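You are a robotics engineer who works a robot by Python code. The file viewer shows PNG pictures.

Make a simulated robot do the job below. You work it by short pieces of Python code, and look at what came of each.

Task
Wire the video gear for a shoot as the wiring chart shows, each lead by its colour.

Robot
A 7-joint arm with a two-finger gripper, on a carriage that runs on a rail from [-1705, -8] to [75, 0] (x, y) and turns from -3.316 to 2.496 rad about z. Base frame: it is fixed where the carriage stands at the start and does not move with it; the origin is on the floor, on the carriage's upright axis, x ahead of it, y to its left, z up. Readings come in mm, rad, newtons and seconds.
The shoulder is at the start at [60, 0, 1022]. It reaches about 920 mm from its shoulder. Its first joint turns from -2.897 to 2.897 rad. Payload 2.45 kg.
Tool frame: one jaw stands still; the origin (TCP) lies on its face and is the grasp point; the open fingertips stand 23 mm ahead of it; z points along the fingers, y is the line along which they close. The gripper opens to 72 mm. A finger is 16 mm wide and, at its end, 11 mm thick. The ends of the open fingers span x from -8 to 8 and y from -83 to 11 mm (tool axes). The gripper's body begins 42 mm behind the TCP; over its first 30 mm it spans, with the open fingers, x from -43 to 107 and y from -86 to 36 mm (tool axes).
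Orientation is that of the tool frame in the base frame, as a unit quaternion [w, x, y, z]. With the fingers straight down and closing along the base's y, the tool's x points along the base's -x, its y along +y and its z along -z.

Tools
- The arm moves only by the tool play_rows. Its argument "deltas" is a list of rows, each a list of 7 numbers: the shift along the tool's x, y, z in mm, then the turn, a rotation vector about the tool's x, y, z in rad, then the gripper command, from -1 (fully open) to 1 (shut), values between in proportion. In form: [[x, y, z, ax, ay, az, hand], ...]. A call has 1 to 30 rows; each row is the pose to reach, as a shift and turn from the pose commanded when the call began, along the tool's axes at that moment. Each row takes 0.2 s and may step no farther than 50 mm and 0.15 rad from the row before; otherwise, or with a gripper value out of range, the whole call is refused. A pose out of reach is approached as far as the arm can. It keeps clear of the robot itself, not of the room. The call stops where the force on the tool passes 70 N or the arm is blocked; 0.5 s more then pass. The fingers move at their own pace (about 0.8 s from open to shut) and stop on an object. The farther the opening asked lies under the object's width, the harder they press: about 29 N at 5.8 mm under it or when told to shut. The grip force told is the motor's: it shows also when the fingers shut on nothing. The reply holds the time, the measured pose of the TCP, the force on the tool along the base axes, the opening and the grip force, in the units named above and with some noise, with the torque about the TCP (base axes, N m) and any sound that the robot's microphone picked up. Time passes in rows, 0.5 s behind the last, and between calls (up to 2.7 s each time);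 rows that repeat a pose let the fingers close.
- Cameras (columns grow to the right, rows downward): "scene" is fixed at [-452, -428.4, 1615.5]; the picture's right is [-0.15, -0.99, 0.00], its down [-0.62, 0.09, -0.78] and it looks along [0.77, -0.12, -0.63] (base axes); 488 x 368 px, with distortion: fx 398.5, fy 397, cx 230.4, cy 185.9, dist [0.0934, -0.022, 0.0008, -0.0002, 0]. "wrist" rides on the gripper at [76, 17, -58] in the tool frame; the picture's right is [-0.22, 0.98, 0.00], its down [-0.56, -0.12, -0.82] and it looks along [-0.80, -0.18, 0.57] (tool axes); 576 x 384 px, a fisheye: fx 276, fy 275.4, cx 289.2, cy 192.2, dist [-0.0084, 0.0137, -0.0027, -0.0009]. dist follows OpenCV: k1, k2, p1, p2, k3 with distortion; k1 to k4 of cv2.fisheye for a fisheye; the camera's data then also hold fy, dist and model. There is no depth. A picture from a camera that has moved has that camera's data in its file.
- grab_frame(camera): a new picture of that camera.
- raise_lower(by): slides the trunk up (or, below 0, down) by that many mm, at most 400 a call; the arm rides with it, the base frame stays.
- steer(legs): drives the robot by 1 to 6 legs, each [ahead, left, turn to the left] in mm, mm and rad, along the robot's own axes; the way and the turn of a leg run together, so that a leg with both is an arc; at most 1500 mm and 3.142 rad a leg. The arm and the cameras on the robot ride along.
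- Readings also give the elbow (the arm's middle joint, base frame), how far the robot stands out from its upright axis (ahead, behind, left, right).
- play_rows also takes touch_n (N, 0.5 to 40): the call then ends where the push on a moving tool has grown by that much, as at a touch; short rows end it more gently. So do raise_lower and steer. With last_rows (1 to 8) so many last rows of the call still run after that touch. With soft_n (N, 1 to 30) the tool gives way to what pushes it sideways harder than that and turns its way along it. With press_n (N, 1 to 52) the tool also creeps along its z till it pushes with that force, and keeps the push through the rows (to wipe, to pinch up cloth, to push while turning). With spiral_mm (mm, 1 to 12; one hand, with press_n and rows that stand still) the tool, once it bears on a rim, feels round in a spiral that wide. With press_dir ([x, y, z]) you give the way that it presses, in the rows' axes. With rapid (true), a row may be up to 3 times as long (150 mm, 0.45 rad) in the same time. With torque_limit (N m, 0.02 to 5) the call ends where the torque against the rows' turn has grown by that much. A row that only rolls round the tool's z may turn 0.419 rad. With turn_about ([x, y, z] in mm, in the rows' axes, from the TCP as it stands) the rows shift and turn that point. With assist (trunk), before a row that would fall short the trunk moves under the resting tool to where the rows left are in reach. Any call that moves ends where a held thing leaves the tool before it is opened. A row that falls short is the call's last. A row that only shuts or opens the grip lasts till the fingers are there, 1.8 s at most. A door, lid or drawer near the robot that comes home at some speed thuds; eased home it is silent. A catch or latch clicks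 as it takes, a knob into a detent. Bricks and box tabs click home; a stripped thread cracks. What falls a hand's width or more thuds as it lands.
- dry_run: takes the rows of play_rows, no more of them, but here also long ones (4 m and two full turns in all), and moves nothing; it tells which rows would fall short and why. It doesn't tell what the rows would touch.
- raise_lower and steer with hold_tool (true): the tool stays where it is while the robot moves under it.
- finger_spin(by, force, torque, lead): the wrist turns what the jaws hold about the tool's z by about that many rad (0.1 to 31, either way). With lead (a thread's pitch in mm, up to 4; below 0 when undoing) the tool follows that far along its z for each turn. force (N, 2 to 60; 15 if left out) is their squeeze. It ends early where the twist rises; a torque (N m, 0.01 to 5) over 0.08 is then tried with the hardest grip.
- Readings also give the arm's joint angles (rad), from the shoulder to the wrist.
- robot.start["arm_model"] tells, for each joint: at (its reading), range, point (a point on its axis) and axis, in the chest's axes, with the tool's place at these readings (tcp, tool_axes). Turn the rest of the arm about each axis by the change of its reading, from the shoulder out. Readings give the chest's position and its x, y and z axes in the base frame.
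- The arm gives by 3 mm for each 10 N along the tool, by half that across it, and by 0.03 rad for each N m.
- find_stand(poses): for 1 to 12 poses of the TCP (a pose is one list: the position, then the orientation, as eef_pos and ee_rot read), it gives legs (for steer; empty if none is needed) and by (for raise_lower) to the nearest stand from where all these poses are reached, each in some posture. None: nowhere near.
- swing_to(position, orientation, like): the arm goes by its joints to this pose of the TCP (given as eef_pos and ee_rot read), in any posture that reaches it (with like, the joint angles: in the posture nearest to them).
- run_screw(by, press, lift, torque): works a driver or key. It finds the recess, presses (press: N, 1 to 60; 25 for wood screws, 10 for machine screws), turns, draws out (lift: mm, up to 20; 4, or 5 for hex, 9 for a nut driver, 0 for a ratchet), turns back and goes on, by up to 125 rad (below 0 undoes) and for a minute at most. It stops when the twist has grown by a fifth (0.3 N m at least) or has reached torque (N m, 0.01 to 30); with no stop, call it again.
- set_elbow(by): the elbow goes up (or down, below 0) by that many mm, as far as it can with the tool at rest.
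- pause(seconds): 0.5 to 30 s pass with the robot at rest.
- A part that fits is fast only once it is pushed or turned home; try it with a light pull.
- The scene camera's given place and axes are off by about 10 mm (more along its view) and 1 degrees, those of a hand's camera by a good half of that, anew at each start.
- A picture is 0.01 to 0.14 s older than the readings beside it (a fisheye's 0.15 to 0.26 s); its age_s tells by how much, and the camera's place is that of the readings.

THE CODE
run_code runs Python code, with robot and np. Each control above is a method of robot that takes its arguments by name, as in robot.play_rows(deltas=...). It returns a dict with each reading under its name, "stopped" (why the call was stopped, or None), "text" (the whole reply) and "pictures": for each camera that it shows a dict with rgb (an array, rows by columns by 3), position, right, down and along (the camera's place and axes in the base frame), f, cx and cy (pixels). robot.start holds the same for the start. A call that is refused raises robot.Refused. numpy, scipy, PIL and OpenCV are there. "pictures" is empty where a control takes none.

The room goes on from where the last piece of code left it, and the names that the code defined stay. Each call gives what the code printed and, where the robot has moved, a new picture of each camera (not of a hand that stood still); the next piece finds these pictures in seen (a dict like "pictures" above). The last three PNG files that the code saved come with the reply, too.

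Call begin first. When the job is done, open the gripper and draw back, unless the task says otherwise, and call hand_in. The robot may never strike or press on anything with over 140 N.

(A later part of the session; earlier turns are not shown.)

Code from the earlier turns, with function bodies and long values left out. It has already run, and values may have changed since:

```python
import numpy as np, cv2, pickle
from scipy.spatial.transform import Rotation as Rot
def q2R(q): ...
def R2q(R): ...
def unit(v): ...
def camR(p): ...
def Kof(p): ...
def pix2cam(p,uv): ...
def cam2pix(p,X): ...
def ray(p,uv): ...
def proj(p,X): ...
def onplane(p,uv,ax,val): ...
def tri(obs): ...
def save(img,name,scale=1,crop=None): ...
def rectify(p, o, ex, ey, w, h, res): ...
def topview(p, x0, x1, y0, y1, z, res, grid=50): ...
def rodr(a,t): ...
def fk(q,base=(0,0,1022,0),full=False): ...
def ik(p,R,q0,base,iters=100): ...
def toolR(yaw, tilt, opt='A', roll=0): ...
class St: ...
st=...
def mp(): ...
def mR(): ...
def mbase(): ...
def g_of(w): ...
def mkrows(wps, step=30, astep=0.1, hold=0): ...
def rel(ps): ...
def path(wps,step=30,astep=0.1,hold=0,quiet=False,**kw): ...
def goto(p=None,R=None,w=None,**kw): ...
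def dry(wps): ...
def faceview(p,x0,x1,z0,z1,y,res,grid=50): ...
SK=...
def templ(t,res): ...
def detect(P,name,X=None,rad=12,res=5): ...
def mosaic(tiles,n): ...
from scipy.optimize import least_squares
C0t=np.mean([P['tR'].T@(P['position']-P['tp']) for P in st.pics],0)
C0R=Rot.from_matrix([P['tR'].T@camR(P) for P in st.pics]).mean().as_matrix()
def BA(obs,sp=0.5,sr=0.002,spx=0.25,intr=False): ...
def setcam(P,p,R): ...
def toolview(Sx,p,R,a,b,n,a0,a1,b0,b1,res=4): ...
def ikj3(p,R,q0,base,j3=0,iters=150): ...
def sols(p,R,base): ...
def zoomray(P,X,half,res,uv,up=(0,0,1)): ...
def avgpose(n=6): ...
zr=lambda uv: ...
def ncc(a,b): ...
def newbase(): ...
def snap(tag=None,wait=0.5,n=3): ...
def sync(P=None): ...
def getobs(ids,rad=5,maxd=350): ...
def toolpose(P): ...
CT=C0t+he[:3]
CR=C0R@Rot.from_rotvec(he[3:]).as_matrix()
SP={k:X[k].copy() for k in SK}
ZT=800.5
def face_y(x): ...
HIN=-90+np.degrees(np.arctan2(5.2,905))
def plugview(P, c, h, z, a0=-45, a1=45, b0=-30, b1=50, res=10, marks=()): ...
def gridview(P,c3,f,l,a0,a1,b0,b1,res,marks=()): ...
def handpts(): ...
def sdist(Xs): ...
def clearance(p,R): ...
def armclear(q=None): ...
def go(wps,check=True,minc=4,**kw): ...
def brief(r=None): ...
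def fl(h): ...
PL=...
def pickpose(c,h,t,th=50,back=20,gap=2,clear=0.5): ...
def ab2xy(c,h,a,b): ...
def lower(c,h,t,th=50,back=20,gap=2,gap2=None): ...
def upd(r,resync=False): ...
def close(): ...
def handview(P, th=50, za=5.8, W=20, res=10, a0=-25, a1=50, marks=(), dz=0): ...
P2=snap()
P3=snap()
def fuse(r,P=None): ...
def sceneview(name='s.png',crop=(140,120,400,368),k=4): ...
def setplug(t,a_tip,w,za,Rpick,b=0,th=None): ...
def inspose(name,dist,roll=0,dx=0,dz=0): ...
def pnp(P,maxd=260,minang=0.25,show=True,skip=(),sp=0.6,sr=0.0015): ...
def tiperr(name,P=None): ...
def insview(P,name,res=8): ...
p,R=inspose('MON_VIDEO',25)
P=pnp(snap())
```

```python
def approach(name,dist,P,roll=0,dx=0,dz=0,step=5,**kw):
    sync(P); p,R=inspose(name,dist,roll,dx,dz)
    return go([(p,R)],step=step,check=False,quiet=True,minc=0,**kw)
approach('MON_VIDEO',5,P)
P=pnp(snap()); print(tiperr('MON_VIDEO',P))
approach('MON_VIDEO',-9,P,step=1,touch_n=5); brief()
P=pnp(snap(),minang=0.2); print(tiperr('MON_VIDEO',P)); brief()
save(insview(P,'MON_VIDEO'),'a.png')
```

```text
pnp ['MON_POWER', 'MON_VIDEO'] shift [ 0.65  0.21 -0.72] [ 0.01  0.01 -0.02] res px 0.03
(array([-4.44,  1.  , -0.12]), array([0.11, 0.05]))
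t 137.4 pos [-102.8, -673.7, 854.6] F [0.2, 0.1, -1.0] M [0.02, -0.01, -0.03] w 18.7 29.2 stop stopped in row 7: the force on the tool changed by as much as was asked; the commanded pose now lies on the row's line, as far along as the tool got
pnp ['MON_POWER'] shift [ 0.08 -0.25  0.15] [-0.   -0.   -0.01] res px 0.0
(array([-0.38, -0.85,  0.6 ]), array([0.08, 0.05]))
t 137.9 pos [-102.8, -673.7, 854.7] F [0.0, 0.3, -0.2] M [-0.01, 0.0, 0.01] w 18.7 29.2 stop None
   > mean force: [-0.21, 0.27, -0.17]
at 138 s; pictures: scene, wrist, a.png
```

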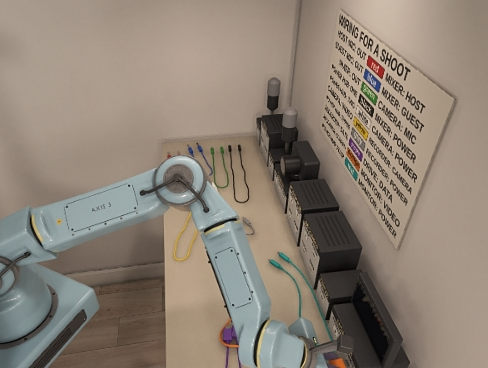

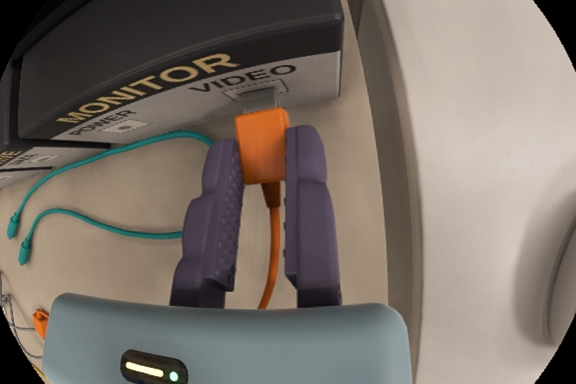

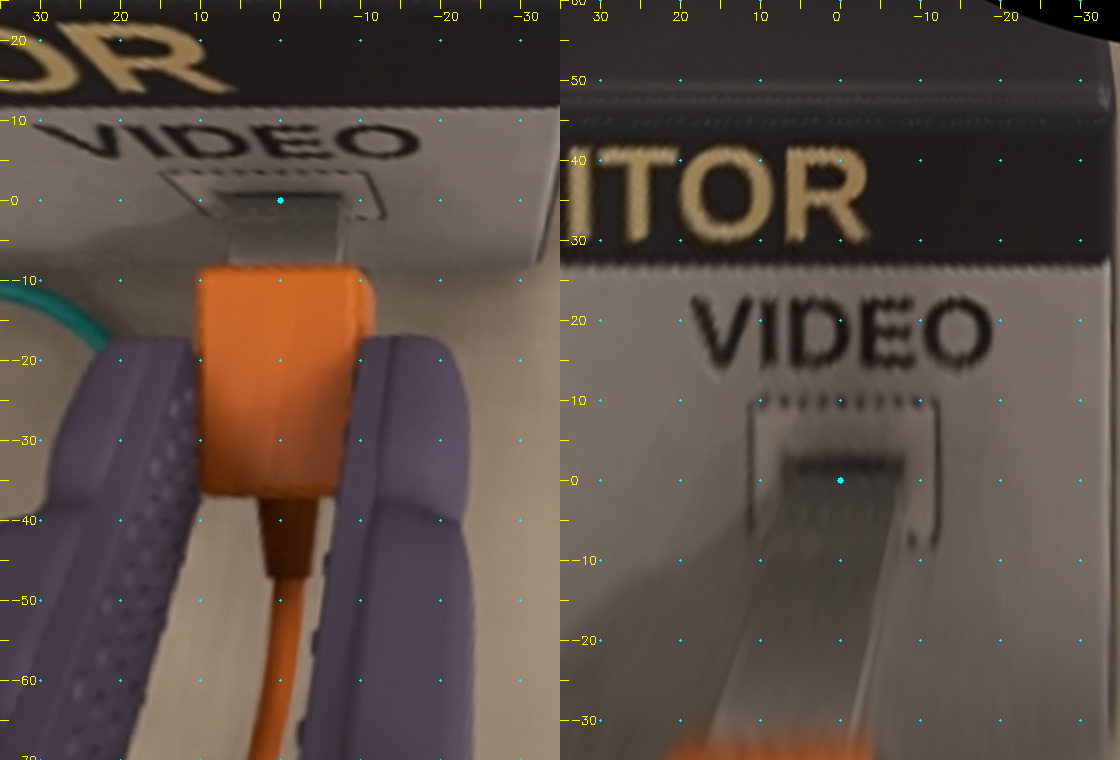

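```python
def align(name,P,dist=2.5,roll=0,dx=0,dz=0,tol=0.45,n=3,**kw):
    for i in range(n):
        sync(P); p,R=inspose(name,dist,roll,dx,dz); f,l=fl(HIN)
        e=tiperr(name,P)[0]
        if e[0]>-dist-3: go([(st.p-f*4,st.R),(p,R)],step=3,check=False,quiet=True,minc=0)
        else: go([(p,R)],step=4,check=False,quiet=True,minc=0)
        P=pnp(snap(),minang=0.2,show=False,**kw); e,a=tiperr(name,P); print('align',e,a)
        if abs(e[1]-dx)<tol and abs(e[2]-dz)<tol*1.3: break
    return P
def press(N=15,sp=3,rows=10):
    kw=dict(press_n=N,press_dir=[float(v) for v in st.pl['f']])
    if sp: kw['spiral_mm']=sp
    r=robot.play_rows(deltas=[[0,0,0,0,0,0,st.grip]]*rows,**kw); upd(r,True); brief(); return r
P=align('MON_VIDEO',P)
press(15,3)
P=pnp(snap(),minang=0.15); print(tiperr('MON_VIDEO',P)); brief()
save(insview(P,'MON_VIDEO'),'a.png')
```

```text
align [-2.09 -0.22 -0.05] [0.15 0.13]
t 143.1 pos [-101.5, -684.9, 855.7] F [0.8, 3.7, 2.1] M [-0.03, -0.04, -0.06] w 18.7 29.3 stop stopped in row 10: it sank and bears again, or is held from two sides; the commanded pose is now the measured one
   > mean force: [0.01, 6.86, 1.82]
   > the tool went since the first touch: [0.3, -7.1, 0.8]
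   > heard: snap
pnp: none
(array([9.39, 0.47, 0.33]), array([ 0.53, -1.36]))
t 143.6 pos [-101.5, -684.9, 855.7] F [0.0, 3.0, 2.2] M [-0.08, -0.04, 0.0] w 18.7 29.3 stop None
   > mean force: [0.01, 3.54, 1.5]
at 144 s; pictures: scene, wrist, a.png
```

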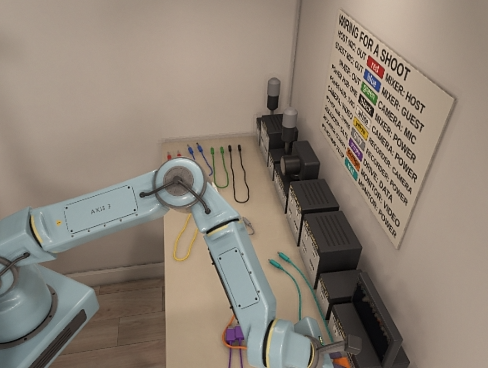

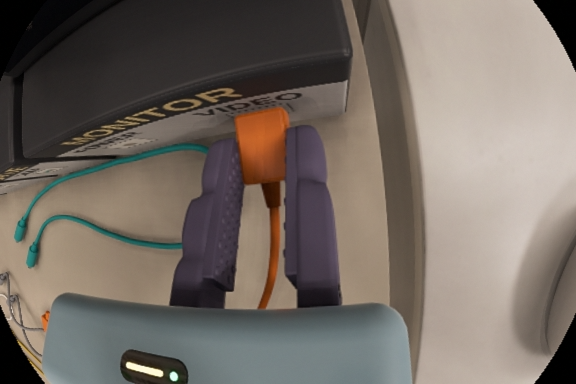

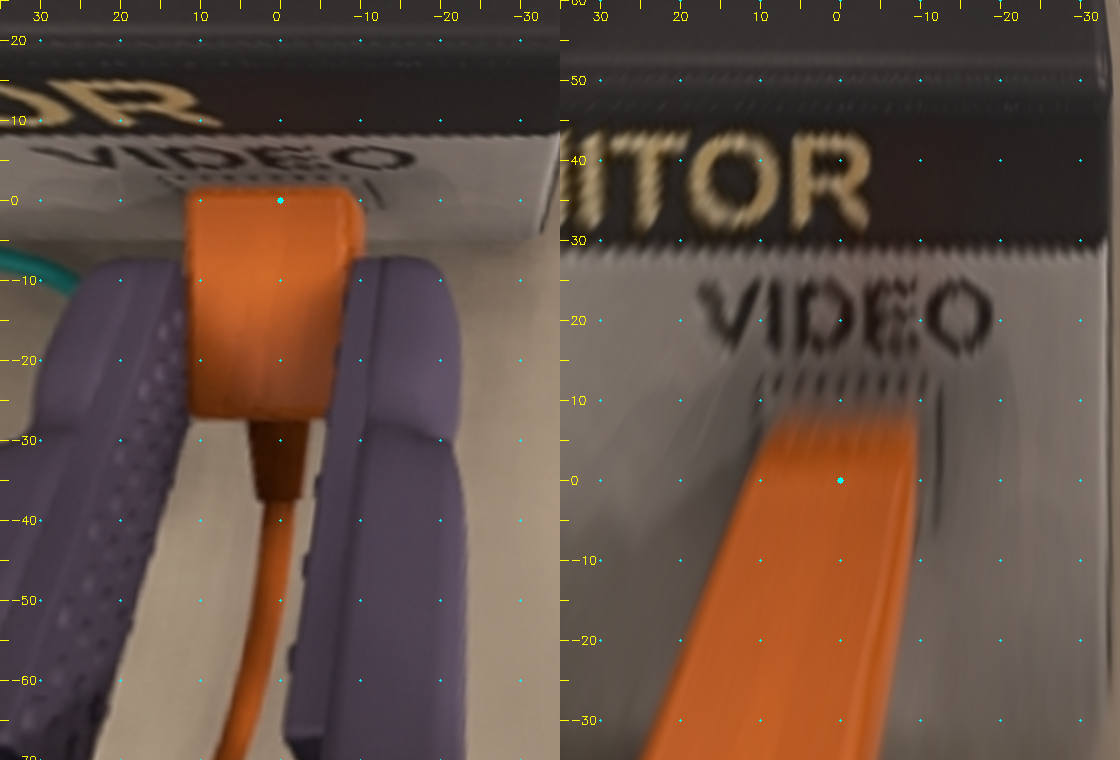

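```python
f,l=fl(HIN)
for i in range(5):
    r=go([(st.p-f*0.8,st.R)],hold=3,check=False,quiet=True,minc=0); r=upd(robot.pause(seconds=0.5))
    print(tiperr('MON_VIDEO')[0],r['ft_force'],[x for x in r['text'].split('\n') if 'mean' in x or 'heard' in x])
    if r['ft_force'][1]<-2.5: break
def release(name,back=55,w=None):
    w=w or st.pl['w']+10
    path([(st.p,st.R,g_of(w))],hold=3,quiet=True); 
    go([(st.p+st.R[:,1]*4,st.R)],step=2,check=False,quiet=True,minc=0)
    go([(st.p-st.R[:,2]*25,st.R),(st.p-st.R[:,2]*back+[0,0,15],st.R)],step=6,check=False,minc=0,touch_n=6); st.done.add(name)
go([(st.p+f*1.5,st.R)],hold=2,check=False,quiet=True,minc=0)
release('MON_VIDEO')
P=pnp(snap()); save(insview(P,'MON_VIDEO'),'a.png')
```

```text
[9.53 0.09 0.48] [-0.2, 1.6, 1.9] ['mean force: [-0.01, 0.32, 2.52]']
[9.48 0.23 0.63] [-1.1, -2.0, 2.2] ['mean force: [-0.82, -2.64, 2.58]']
[ 9.19 -0.15  0.58] [-1.6, -6.0, 2.3] ['mean force: [-1.85, -5.22, 2.48]']
t 153.5 pos [-106.3, -643.2, 905.6] F [0.2, 0.3, 0.4] M [0.02, -0.02, 0.02] w 28.8 0.0 stop None
   clr (44.8, 'camera', 'screen') arm (176.4, 7, 'table') q [0.819, 1.075, -0.979, 1.763, 1.798, 1.197, 0.901]
pnp ['MON_POWER'] shift [ 0.3  -0.17  0.26] [-0.01 -0.01  0.  ] res px 0.015
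at 154 s; pictures: scene, wrist, a.png
```

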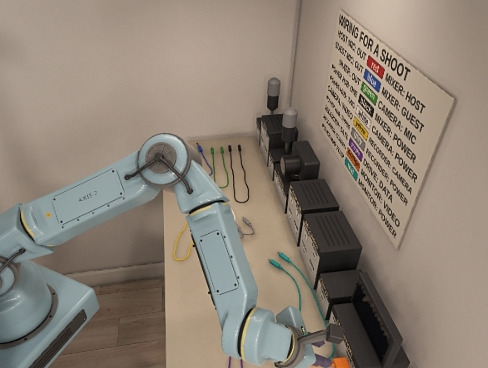

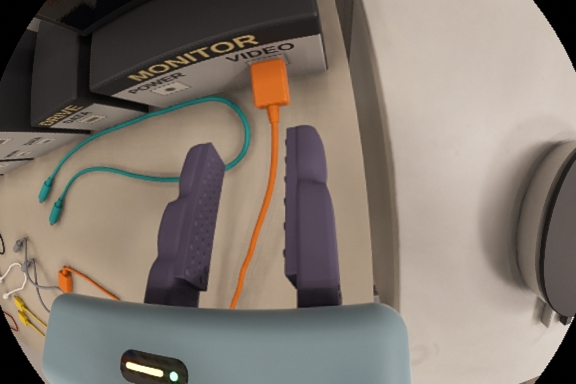

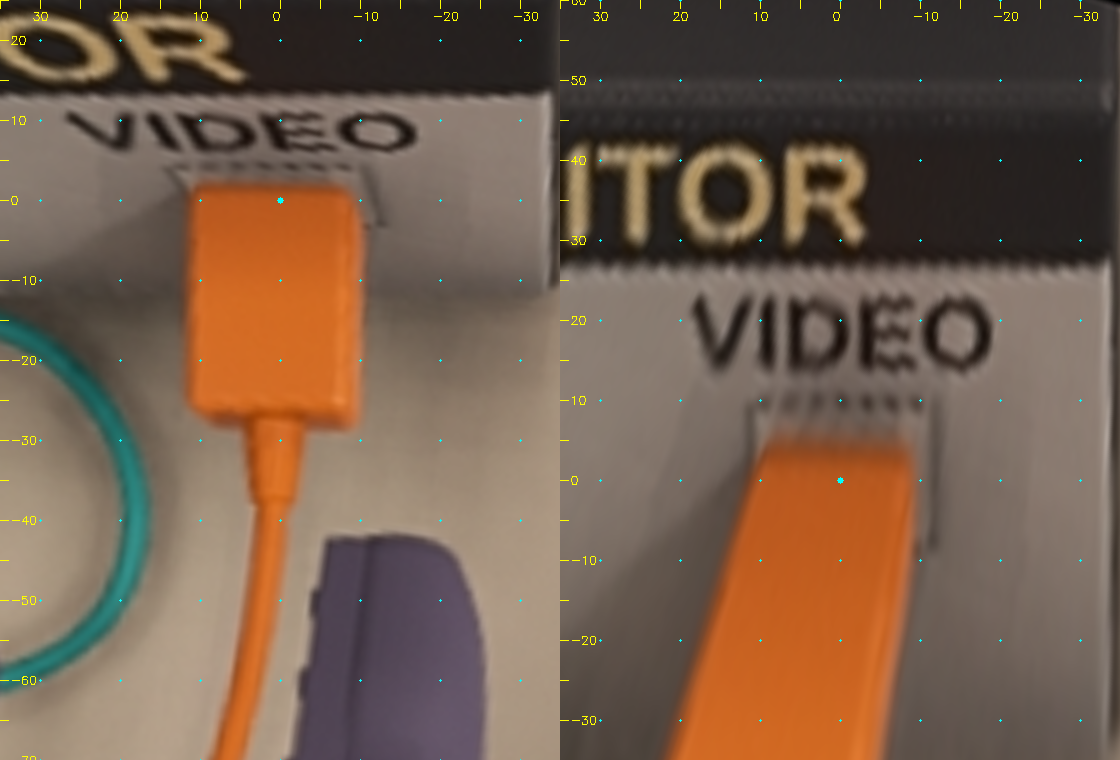

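```python
sync()
go([([-60,-600,980],toolR(-80,50,'B'),72),([60,-500,1000],toolR(-50,45,'B'),72)])
Pa=snap()
go([([330,-480,1000],toolR(-20,40,'B'))])
Pb=snap()
save(topview(Pa,-150,450,-740,-330,ZT+5,2.4),'a.png')
sceneview()
```

```text
t 156.4 pos [60.0, -499.9, 1000.4] F [-0.2, 0.0, 0.3] M [-0.01, 0.01, -0.02] w 72.2 0.0 stop None
   clr (83.9, 'camera', 'screen') arm (280.2, 7, 'table') q [0.599, 0.586, -0.969, 2.185, 1.21, 1.349, 0.428]
t 159.4 pos [328.9, -479.2, 999.3] F [0.0, -0.7, -0.7] M [0.02, 0.0, 0.02] w 72.2 0.1 stop None
   clr (200.4, 'motor', 'table') arm (289.4, 7, 'table') q [0.072, 0.562, -0.867, 2.103, 1.178, 1.166, 0.642]
at 160 s; pictures: scene, wrist, a.png, s.png
```

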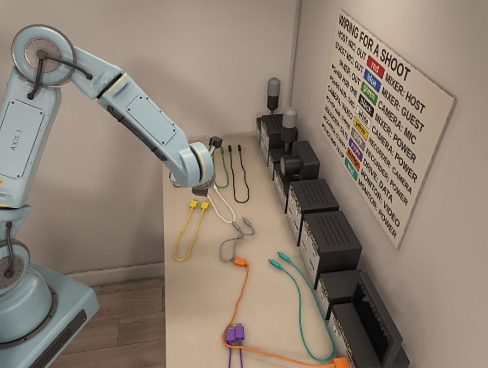

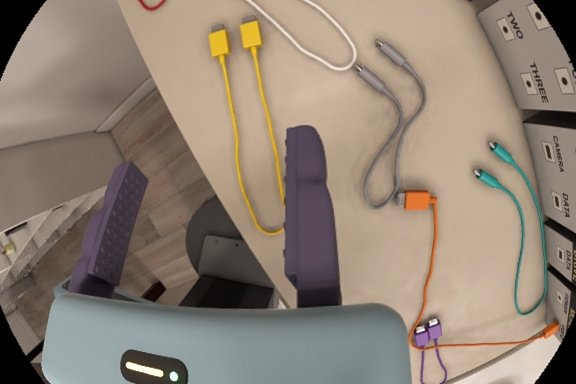

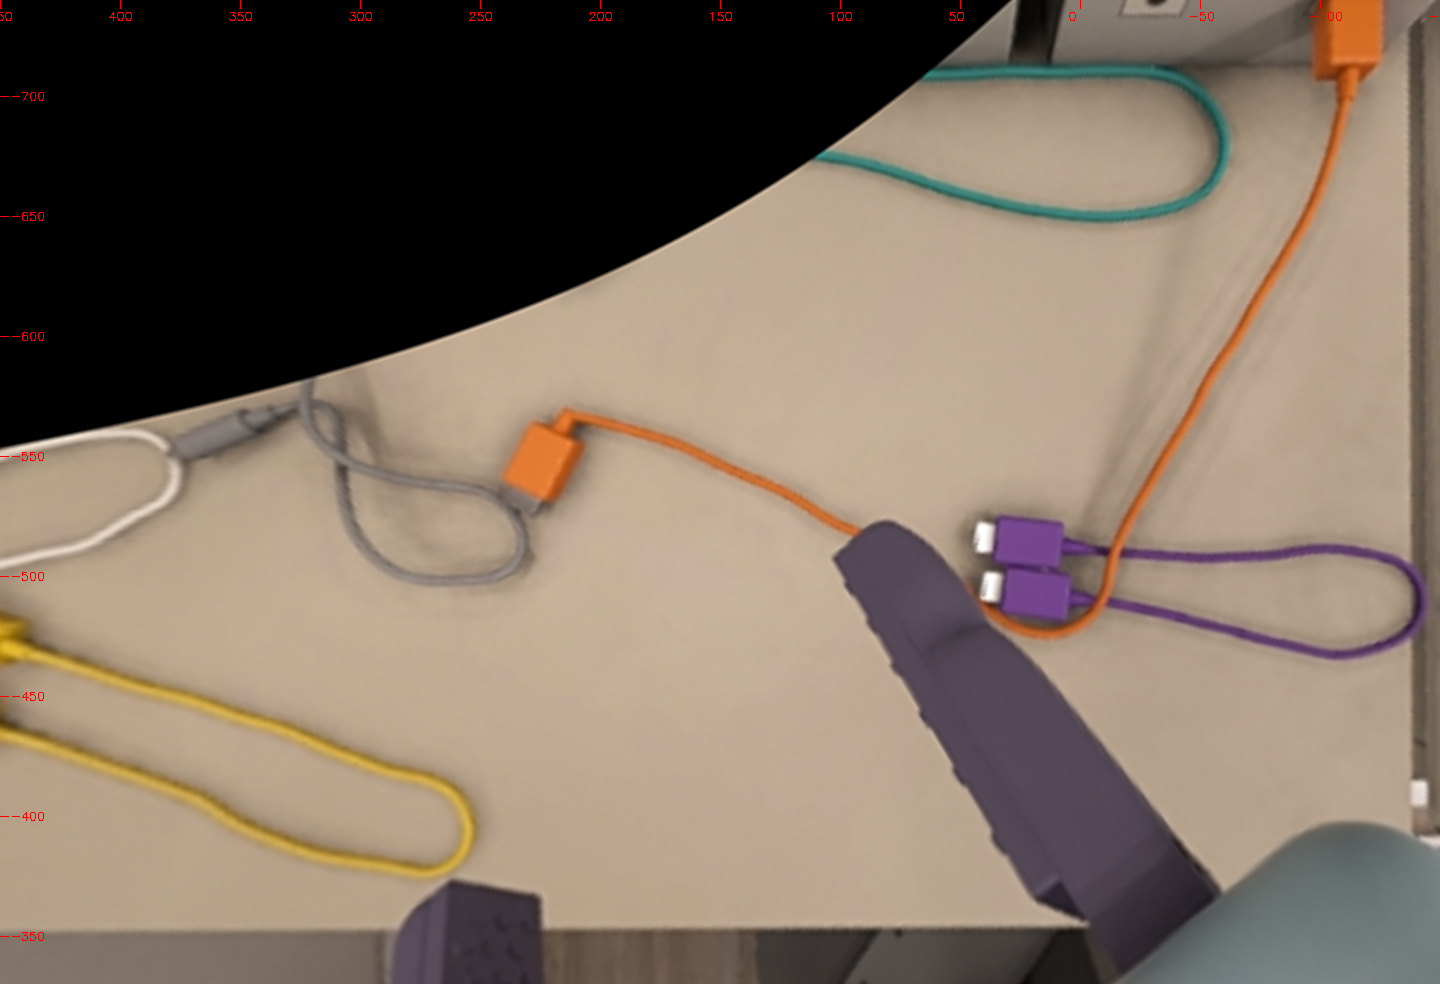

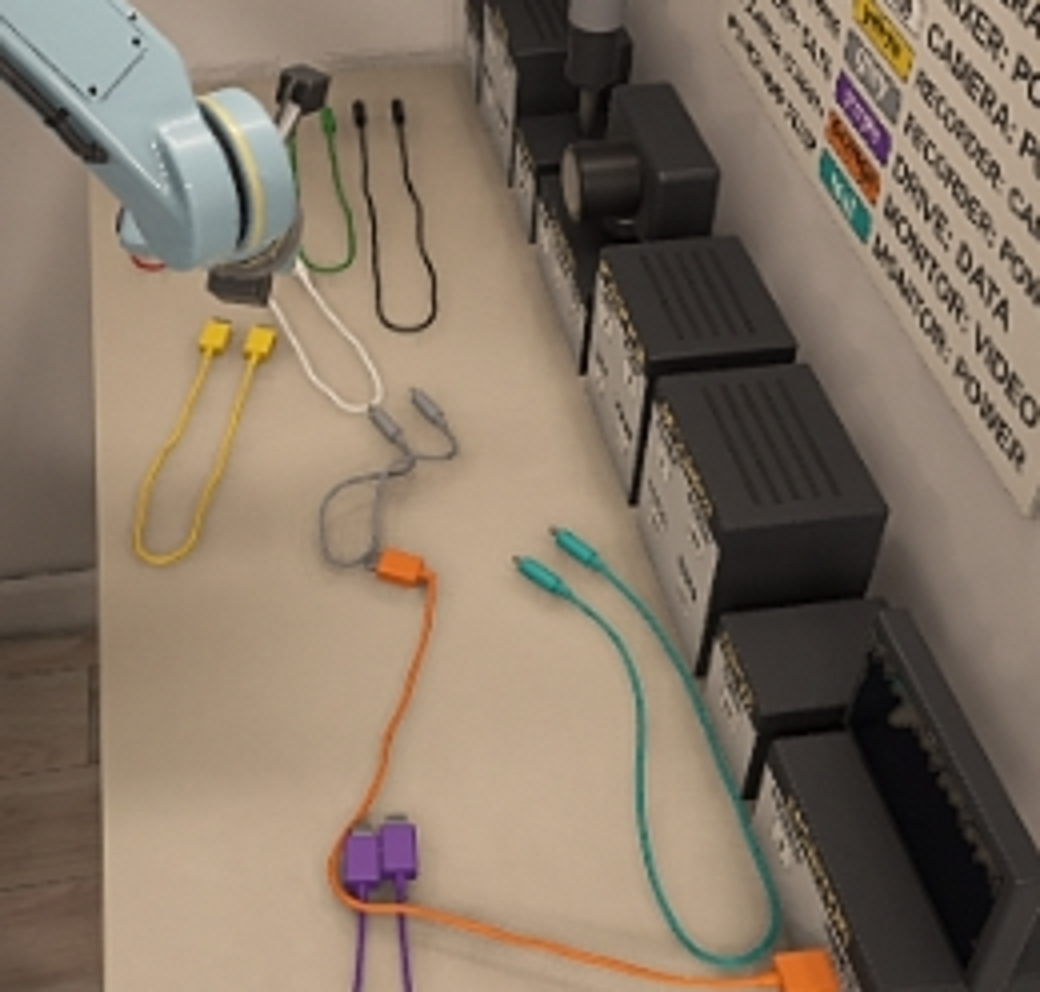

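```python
from scipy.optimize import minimize
PL['H'].update(W=19.2,L=27.3,H=11.8);PL['U'].update(W=18,L=27.3,H=11.8)
def bodypts(t):
    d=PL[t]; L,W,H=d['L'],d['W'],d['H']; an=np.arange(0,2*np.pi,np.pi/10)
    if t in 'HU':
        b=[]
        for sa in (-1,1):
            for sb in (-1,1):
                for sz in (-1,1):
                    for k in range(3):
                        v=np.array([sa*(L/2-.8),sb*(W/2-.8),sz*(H/2-.8)]); v[k]+=.8*(sa,sb,sz)[k]; b.append(v)
        b=np.array(b)
    else: b=np.array([[a,r*np.cos(x),r*np.sin(x)] for a,r in [(-L/2,W/2-.7),(-L/2+.7,W/2),(L/2-.7,W/2),(L/2,W/2-.7)] for x in an])
    rl=np.array([[a,r*np.cos(x),r*np.sin(x)] for a,r in [(-L/2,3.7),(-L/2-10,2.8)] for x in an])
    pr={'D':2.75,'J':3.2,'j':1.75}.get(t)
    if pr: pin=np.array([[a,r*np.cos(x),r*np.sin(x)] for a,r in [(L/2,pr),(L/2+d['pin']-pr*.7,pr),(L/2+d['pin'],pr*.4)] for x in an])
    else: pin=np.array([[a,b_*(7 if t=='H' else 6),z] for a in (L/2,L/2+d['pin']) for b_ in (-1,1) for z in (-2.2,2.2)])
    return b,rl,pin
def fingerhulls(w):
    out=[]
    for y0,y1 in [(-0.5,14),(-w-14,-w+0.5)]:
        for z0,z1 in [(-45,-20),(-20,0),(0,23.5)]:
            out.append(np.array([[x,y,z] for x in (-8.5,8.5) for y in (y0,y1) for z in (z0,z1)]))
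    return out
def feat(im):
    im=im.astype(np.float32)+4; s=im.sum(2); return np.stack([im[...,0]/s,im[...,2]/s,np.log(s)],2)
def fitgen(P,t,col,frame,x0,steps,res=6,half=42,prior=None):
    # frame(x) -> (centre, 3x3 axes a,b,z) of the plug body in the base frame
    c0,A0=frame(x0); d=unit(c0-P['position']); ey=-unit(A0[:,0]-d*(A0[:,0]@d)); ex=np.cross(ey,d)
    o=c0-half*ex-half*ey; im=rectify(P,o,ex,ey,2*half,2*half,res); N=im.shape[0]; D0=(c0-P['position'])@d
    def pr(X):
        v=X-P['position']; Q=P['position']+v*(D0/(v@d))[:,None]-o; return np.stack([Q@ex,Q@ey],1)*res-.5
    def hull(X): return cv2.convexHull((pr(X)*16).round().astype(np.int32))
    def fill(hs):
        m=np.zeros((N,N),np.uint8)
        for h in hs: cv2.fillConvexPoly(m,h,255,cv2.LINE_8,4)
        return m
    b,rl,pin=bodypts(t)
    def hs(x): c,A=frame(x); return [hull(c+q@A.T) for q in (b,rl,pin)]
    occ=fill([hull(P['tp2']+h@P['tR2'].T) for h in fingerhulls(P['w'])])>0
    occ|=im.max(2)==0
    F=feat(im); m0=fill(hs(x0)[:1])
    core=(cv2.erode(m0,np.ones((4*res,4*res)))>0)&~occ
    bg=np.median(F[~occ&(cv2.dilate(m0,np.ones((14*res,14*res)))==0)],0)
    wt=np.array([1,1,{'white':0.10,'black':0.25}.get(col,0.)])
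    dist=np.linalg.norm((F[core]-bg)*wt,axis=1); ref=np.median(F[core][dist>=np.median(dist)],0)
    v=(ref-bg)*wt; u=(((F-bg)*wt)@v)/(v@v); perp=np.linalg.norm((F-bg)*wt-u[...,None]*v,axis=2)/np.linalg.norm(v)
    th={'black':0.62,'white':0.5,'grey':0.55}.get(col,0.36)
    pb=np.clip((u-th)/0.25+.5,0,1)*(perp<0.35+0.45*np.abs(u))
    sc=(2*pb-1); sc[occ]=0; sc=cv2.GaussianBlur(sc.astype(np.float32),(0,0),1.5)
    def cost(x):
        H=hs(x); m=cv2.GaussianBlur(fill(H[:2]).astype(np.float32)/255,(0,0),1)
        return -(m*sc).sum()/res**2+(prior(x) if prior else 0)
    x=np.array(x0,float)
    for k in (1,0.35):
        so=minimize(cost,x,method='Nelder-Mead',options=dict(initial_simplex=np.vstack([x,x+k*np.diag(steps)]),xatol=0.03,fatol=0.05,maxfev=250)); x=so.x
    H=hs(x); m=(fill(H[:2])>0)&~occ; q=float(pb[m].mean())
    out=im.copy()
    for h in H: cv2.polylines(out,[h],True,(0,255,0) if col not in('green','teal') else (255,0,255),1,cv2.LINE_AA,4)
    return x,q,out
def fitplug(P,c,h,t,col,dz=0):
    def frame(x):
        f,l=fl(x[2]); return np.array([x[0],x[1],ZT+PL[t]['H']/2+dz]),np.stack([f,l,[0,0,1.]],1)
    x,q,im=fitgen(P,t,col,frame,[c[0],c[1],h],[3,3,6]); print('fit',col,x,'q',round(q,2)); return x[:2],x[2],im
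def hover(c,h,t,th=50,up=45,side=16,w=50,via=()):
    sync(); p,R=pickpose(c,h,t,th); f,l=fl(h)
    go(list(via)+[(p-l*side+[0,0,up]-f*(25 if th<25 else 0),R,w)],step=20); return snap()
P=hover([221,-546.5],59.5,'H',th=0,up=50,via=[([280,-500,960],toolR(30,10,'B'))])
c,h,im=fitplug(P,[221,-546.5],59.5,'H','orange'); save(im,'a.png')
```

```text
t 163.9 pos [234.4, -581.8, 874.0] F [-0.6, -0.2, 1.1] M [0.0, 0.0, 0.03] w 50.0 0.0 stop None
   clr (80.8, 'motor', 'rec') arm (129.1, 7, 'rec') q [0.368, 0.902, -0.641, 1.634, 0.429, 0.979, -0.058]
fit orange [ 222.99 -547.97   61.54] q 0.95
at 164 s; pictures: scene, wrist, a.png
```

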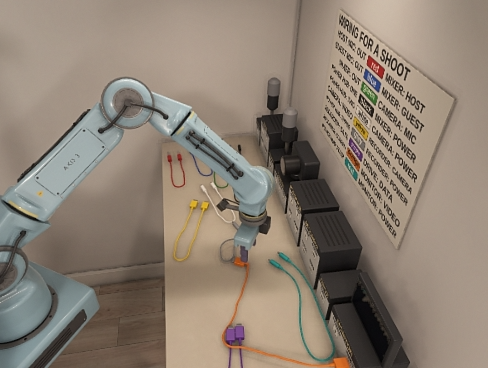

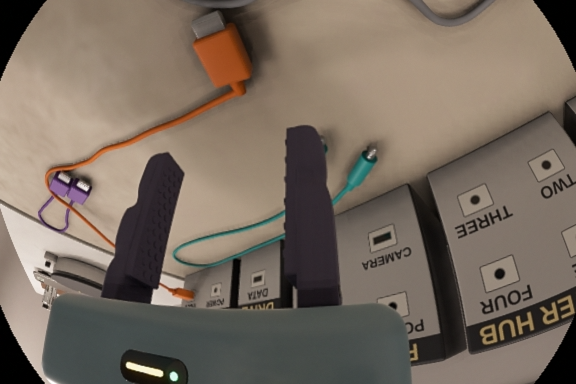

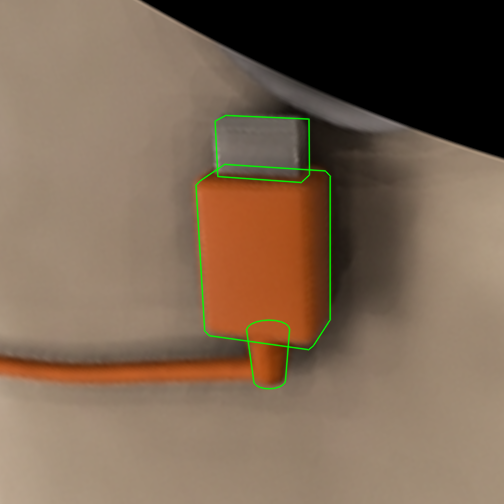

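```python
def lower(c,h,t,th=50,back=20,gap=2,gap2=None,touch=True):
    sync(); p,R=pickpose(c,h,t,th,back,gap,clear=0); w=PL[t]['W']+gap+(gap if gap2 is None else gap2)
    go([(p+[0,0,24],R,w)],hold=2,quiet=True); sync()
    go([(p+[0,0,16],R,w)],quiet=True,check=False); sync()
    r=go([(p+[0,0,3 if touch else 1.2],R,w)],step=2.5,touch_n=2.5,quiet=True,check=False)
    if not r['stopped'] and touch: r=go([(p+[0,0,-3.5],R,w)],step=0.6,touch_n=1.8,quiet=True,check=False)
    pf,Rf=fuse(r); zc=(pf+Rf@np.array([-8,0,23.]))[2]
    print('touch',bool(r['stopped']),'corner z',round(zc,2),'err',Rf.T@(pf-p),'F',r['ft_force'],'w',r['gripper_width'],armclear())
    st.pk=dict(c=c,h=h,t=t,th=th,back=back,zc=zc,p=pf,R=Rf); sync()
    if zc>ZT+3: raise RuntimeError('stopped high')
    return zc
def place(c,h,via=(),up=40,wplus=8):
    k=st.pk; p,R=pickpose(c,h,k['t'],k['th'],k['back'],0,clear=k['zc']-ZT)
    go(list(via)+[(p+[0,0,up],R)],step=12,quiet=True); sync()
    go([(p+[0,0,6],R)],step=4,quiet=True,check=False,touch_n=3)
    r=go([(p+[0,0,-1.5],R)],step=1.2,quiet=True,check=False,touch_n=2)
    print('placed, corner z',(fuse(r)[0]+R@[-8,0,23])[2])
    path([(st.p,st.R,g_of(st.r['gripper_width']+wplus))],hold=3,quiet=True)
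    go([(st.p+st.R[:,1]*3+[0,0,2],st.R),(st.p+st.R[:,1]*3+[0,0,45],st.R)],step=6,check=False)
lower(c,h,'H',th=0,back=22,touch=False); close()
go([(st.p+[0,0,130],st.R)],step=12)
Sx=sceneview('s1.png')
place([165,-400],-5,via=[([175,-410,940],toolR(-5,0,'B'))])
go([([300,-450,1000],toolR(-20,30,'B'),72)])
sceneview()
```

```text
touch False corner z 801.2 err [-0.35 -0.17 -0.7 ] F [0.1, 0.7, 0.1] w 23.0 (124.9, 7, 'rec')
t 169.4 pos [233.0, -554.7, 823.5] F [-0.1, 0.1, 0.1] M [-0.02, 0.0, -0.02] w 18.9 29.0 stop None
   > mean force: [-0.22, 0.21, 0.54]
t 172.1 pos [230.3, -555.2, 954.5] F [-0.6, 0.5, -0.4] M [-0.01, -0.05, -0.01] w 18.9 29.2 stop None
   clr (72.8, 'camera', 'table') arm (203.5, 7, 'rec') q [0.3, 0.738, -0.71, 1.698, 0.293, 1.084, -0.066]
placed, corner z 801.0597642818079
t 184.3 pos [165.7, -412.1, 870.5] F [-0.2, -0.4, -0.2] M [0.02, 0.04, 0.0] w 26.8 0.1 stop None
   clr (64.2, 'camera', 'table') arm (201.5, 7, 'table') q [0.145, 0.789, -0.935, 2.274, 0.925, 0.791, 0.49]
t 186.2 pos [298.8, -451.5, 1003.0] F [-0.1, 0.3, 0.1] M [0.0, 0.02, 0.01] w 72.0 0.0 stop None
   clr (116.0, 'camera', 'table') arm (310.0, 7, 'table') q [-0.002, 0.497, -0.944, 2.15, 0.993, 1.061, 0.815]
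at 186 s; pictures: scene, wrist, s1.png, s.png
```

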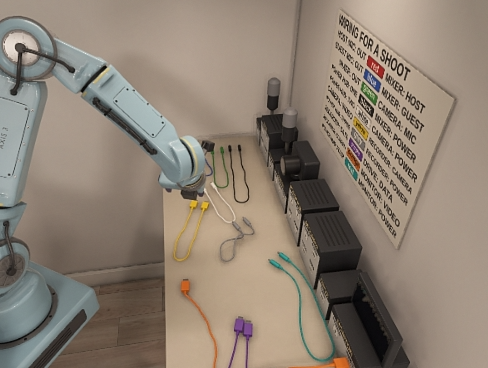

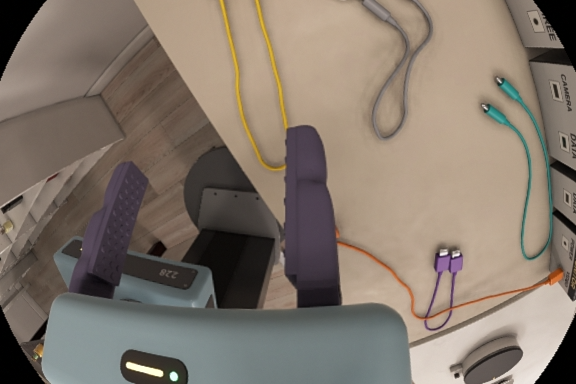

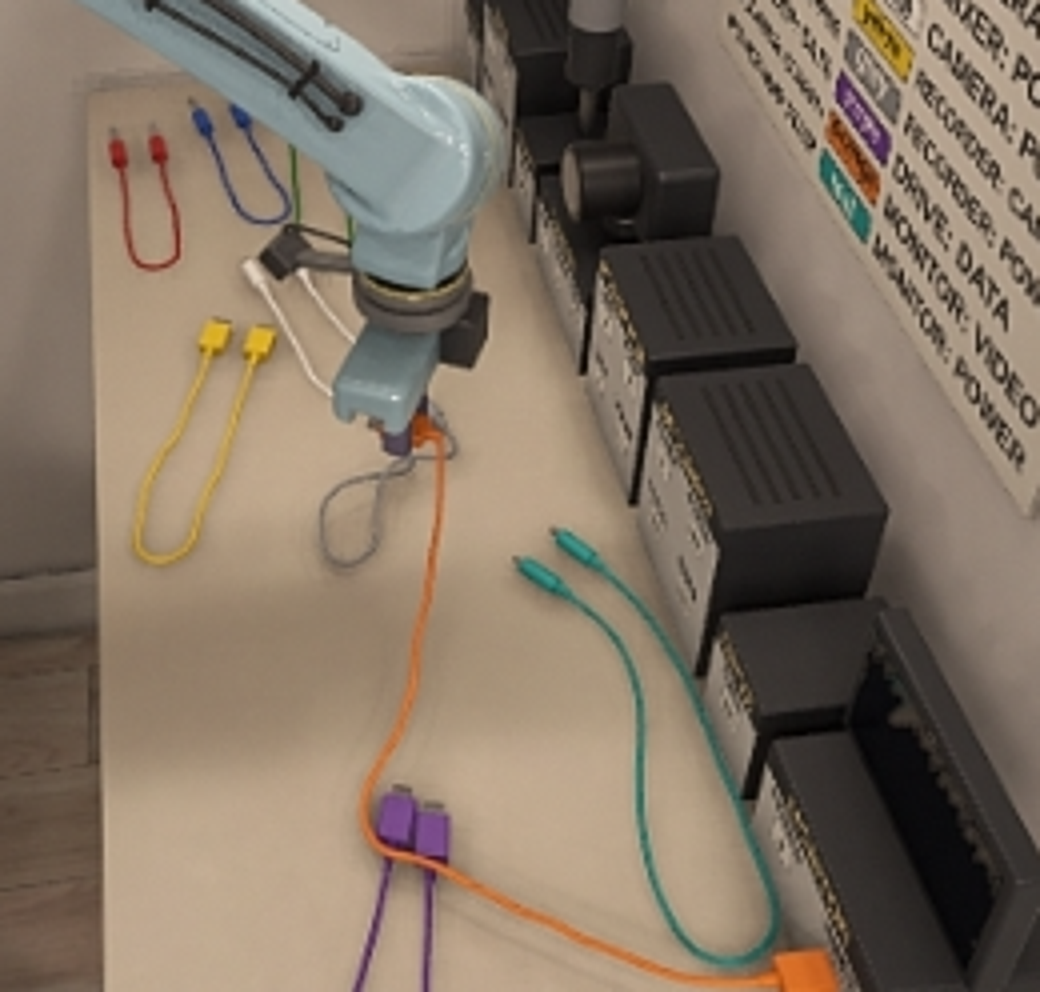

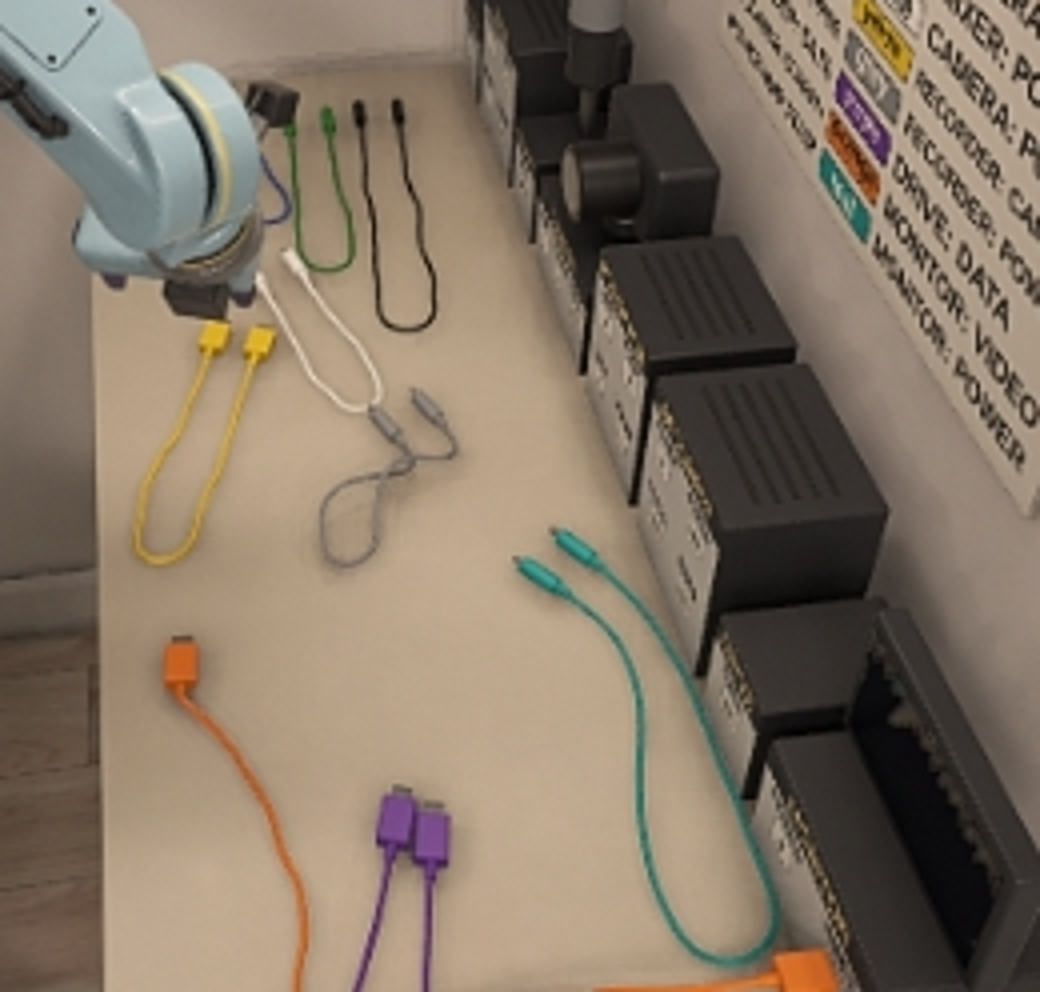

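```python
P=hover([205,-637],33,'D',th=0,up=50,via=[([240,-560,960],toolR(15,10,'B'))],side=8)
c,h,im=fitplug(P,[205,-637],33,'D','teal'); c1,h1,im1=fitplug(P,[225,-666],33,'D','teal'); save(np.hstack([im,im1]),'a.png')
```

```text
Traceback (most recent call last):
  File "code37", line 2, in <module>
    P=hover([205,-637],33,'D',th=0,up=50,via=[([240,-560,960],toolR(15,10,'B'))],side=8)
  File "code35", line 68, in hover
    go(list(via)+[(p-l*side+[0,0,up]-f*(25 if th<25 else 0),R,w)],step=20); return snap()
    ~~^^^^^^^^^^^^^^^^^^^^^^^^^^^^^^^^^^^^^^^^^^^^^^^^^^^^^^^^^^^^^^^^^^^^
  File "code26", line 30, in go
    if c[0]<minc: raise RuntimeError(f'clearance {c}')
                  ^^^^^^^^^^^^^^^^^^^^^^^^^^^^^^^^^^^^
RuntimeError: clearance (2.2, 'motor', 'rec')
at 186 s; pictures: none, as the robot has not moved
```

```python
sync(); go([([240,-560,960],toolR(15,10,'B')),([215,-625,880],toolR(10,0,'B'),60)],step=20); P=snap()
c,h,im=fitplug(P,[205,-637],33,'D','teal'); c1,h1,im1=fitplug(P,[225,-666],33,'D','teal'); save(np.hstack([im,im1]),'a.png')
```

```text
t 189.4 pos [214.1, -623.2, 879.1] F [-0.2, 0.3, 0.7] M [0.0, 0.01, -0.02] w 60.0 0.1 stop None
   clr (49.4, 'body', 'rec') arm (101.0, 7, 'rec') q [0.354, 1.047, -0.848, 1.457, 0.531, 1.211, 0.623]
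fit teal [ 204.4  -638.58   39.3 ] q 0.91
fit teal [ 223.8  -667.01   34.22] q 0.91
at 190 s; pictures: scene, wrist, a.png
```

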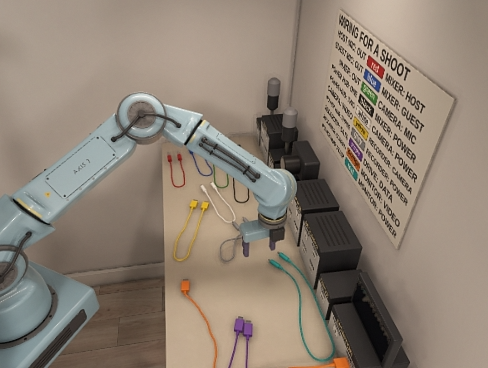

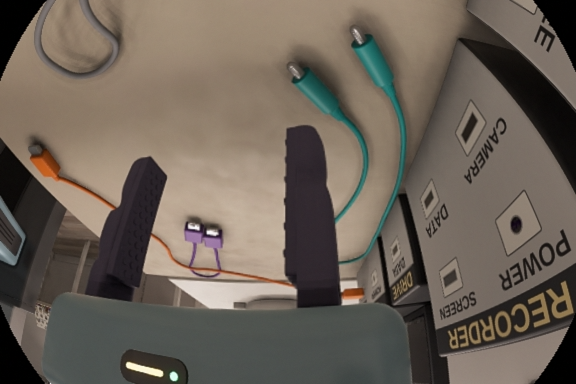

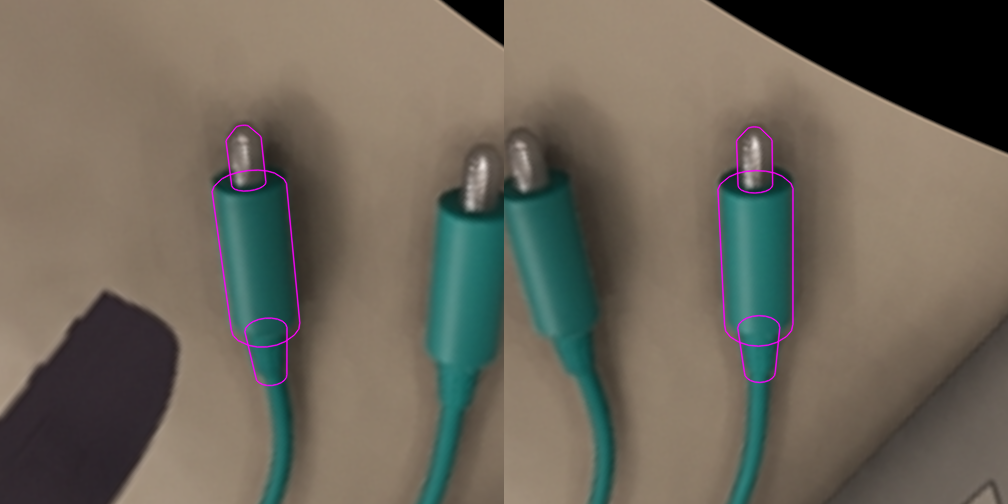

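```python
T2=(c,h);T1=(c1,h1)
sync(); go([([120,-560,920],toolR(0,15,'B')),([45,-570,875],toolR(-5,25,'B'),66)],step=20); P=snap()
save(plugview(P,[40,-530],0,ZT+11.8,-60,50,-50,50,8),'a.png')
```

```text
t 192.7 pos [45.1, -570.6, 875.7] F [0.4, -0.4, 0.0] M [-0.02, 0.0, 0.02] w 66.0 0.1 stop None
   clr (56.1, 'body', 'rec') arm (144.9, 7, 'screen') q [0.834, 0.927, -0.656, 1.665, 0.698, 1.349, 0.23]
at 193 s; pictures: scene, wrist, a.png
```

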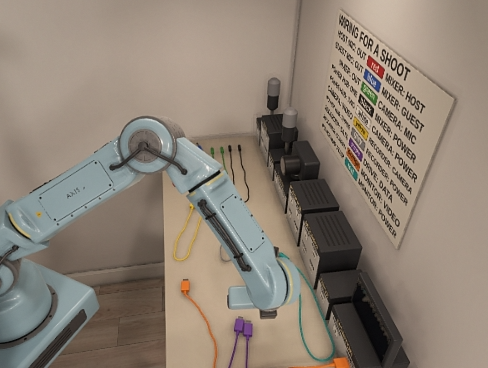

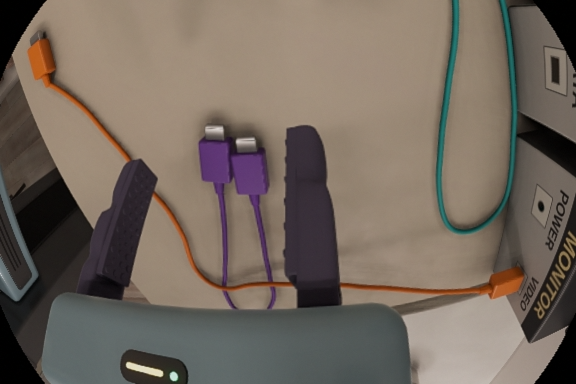

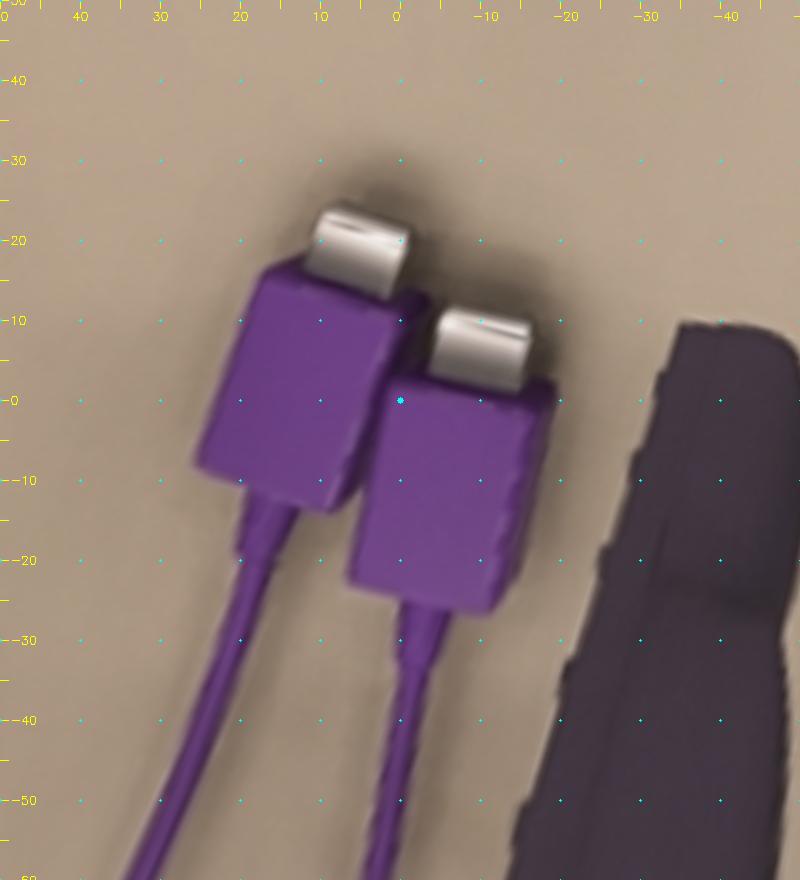

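```python
PL['Ut']=dict(W=12,H=11.8,L=27.3,pin=9)
c,h,im=fitplug(P,[41,-517],-19,'U','purple') if False else (np.array([41,-517.]),-19,None)
lower(c,h,'Ut',th=0,back=-4,gap=3,touch=False); close()
go([(st.p+[8,0,5],st.R)],step=3,quiet=True)
place([170,-495],-5,up=6)
go([([130,-550,890],toolR(-5,40,'B'),66)]); P=snap()
save(topview(P,-140,260,-720,-380,ZT+6,3,25),'a.png')
```

```text
touch False corner z 801.45 err [ 2.13 -0.5  -0.94] F [-1.0, 0.1, 0.0] w 17.6 (150.4, 7, 'rec')
t 198.7 pos [63.9, -535.2, 824.4] F [0.0, -0.5, -0.3] M [-0.01, 0.03, 0.04] w 0.0 22.6 stop None
   > mean force: [0.07, -0.03, -0.1]
placed, corner z 800.4352857114303
t 208.6 pos [193.6, -505.7, 867.5] F [0.0, 0.6, -0.2] M [-0.06, 0.02, -0.02] w 7.8 0.0 stop None
   clr (64.4, 'camera', 'table') arm (186.7, 7, 'rec') q [0.18, 0.925, -0.939, 1.946, 0.775, 0.991, 0.663]
t 210.5 pos [130.9, -552.0, 891.9] F [0.4, 0.1, 0.3] M [0.05, -0.01, 0.04] w 66.2 0.2 stop None
   clr (95.6, 'motor', 'table') arm (166.3, 7, 'screen') q [0.805, 0.86, -0.548, 1.796, 0.817, 1.452, 0.129]
at 211 s; pictures: scene, wrist, a.png
```

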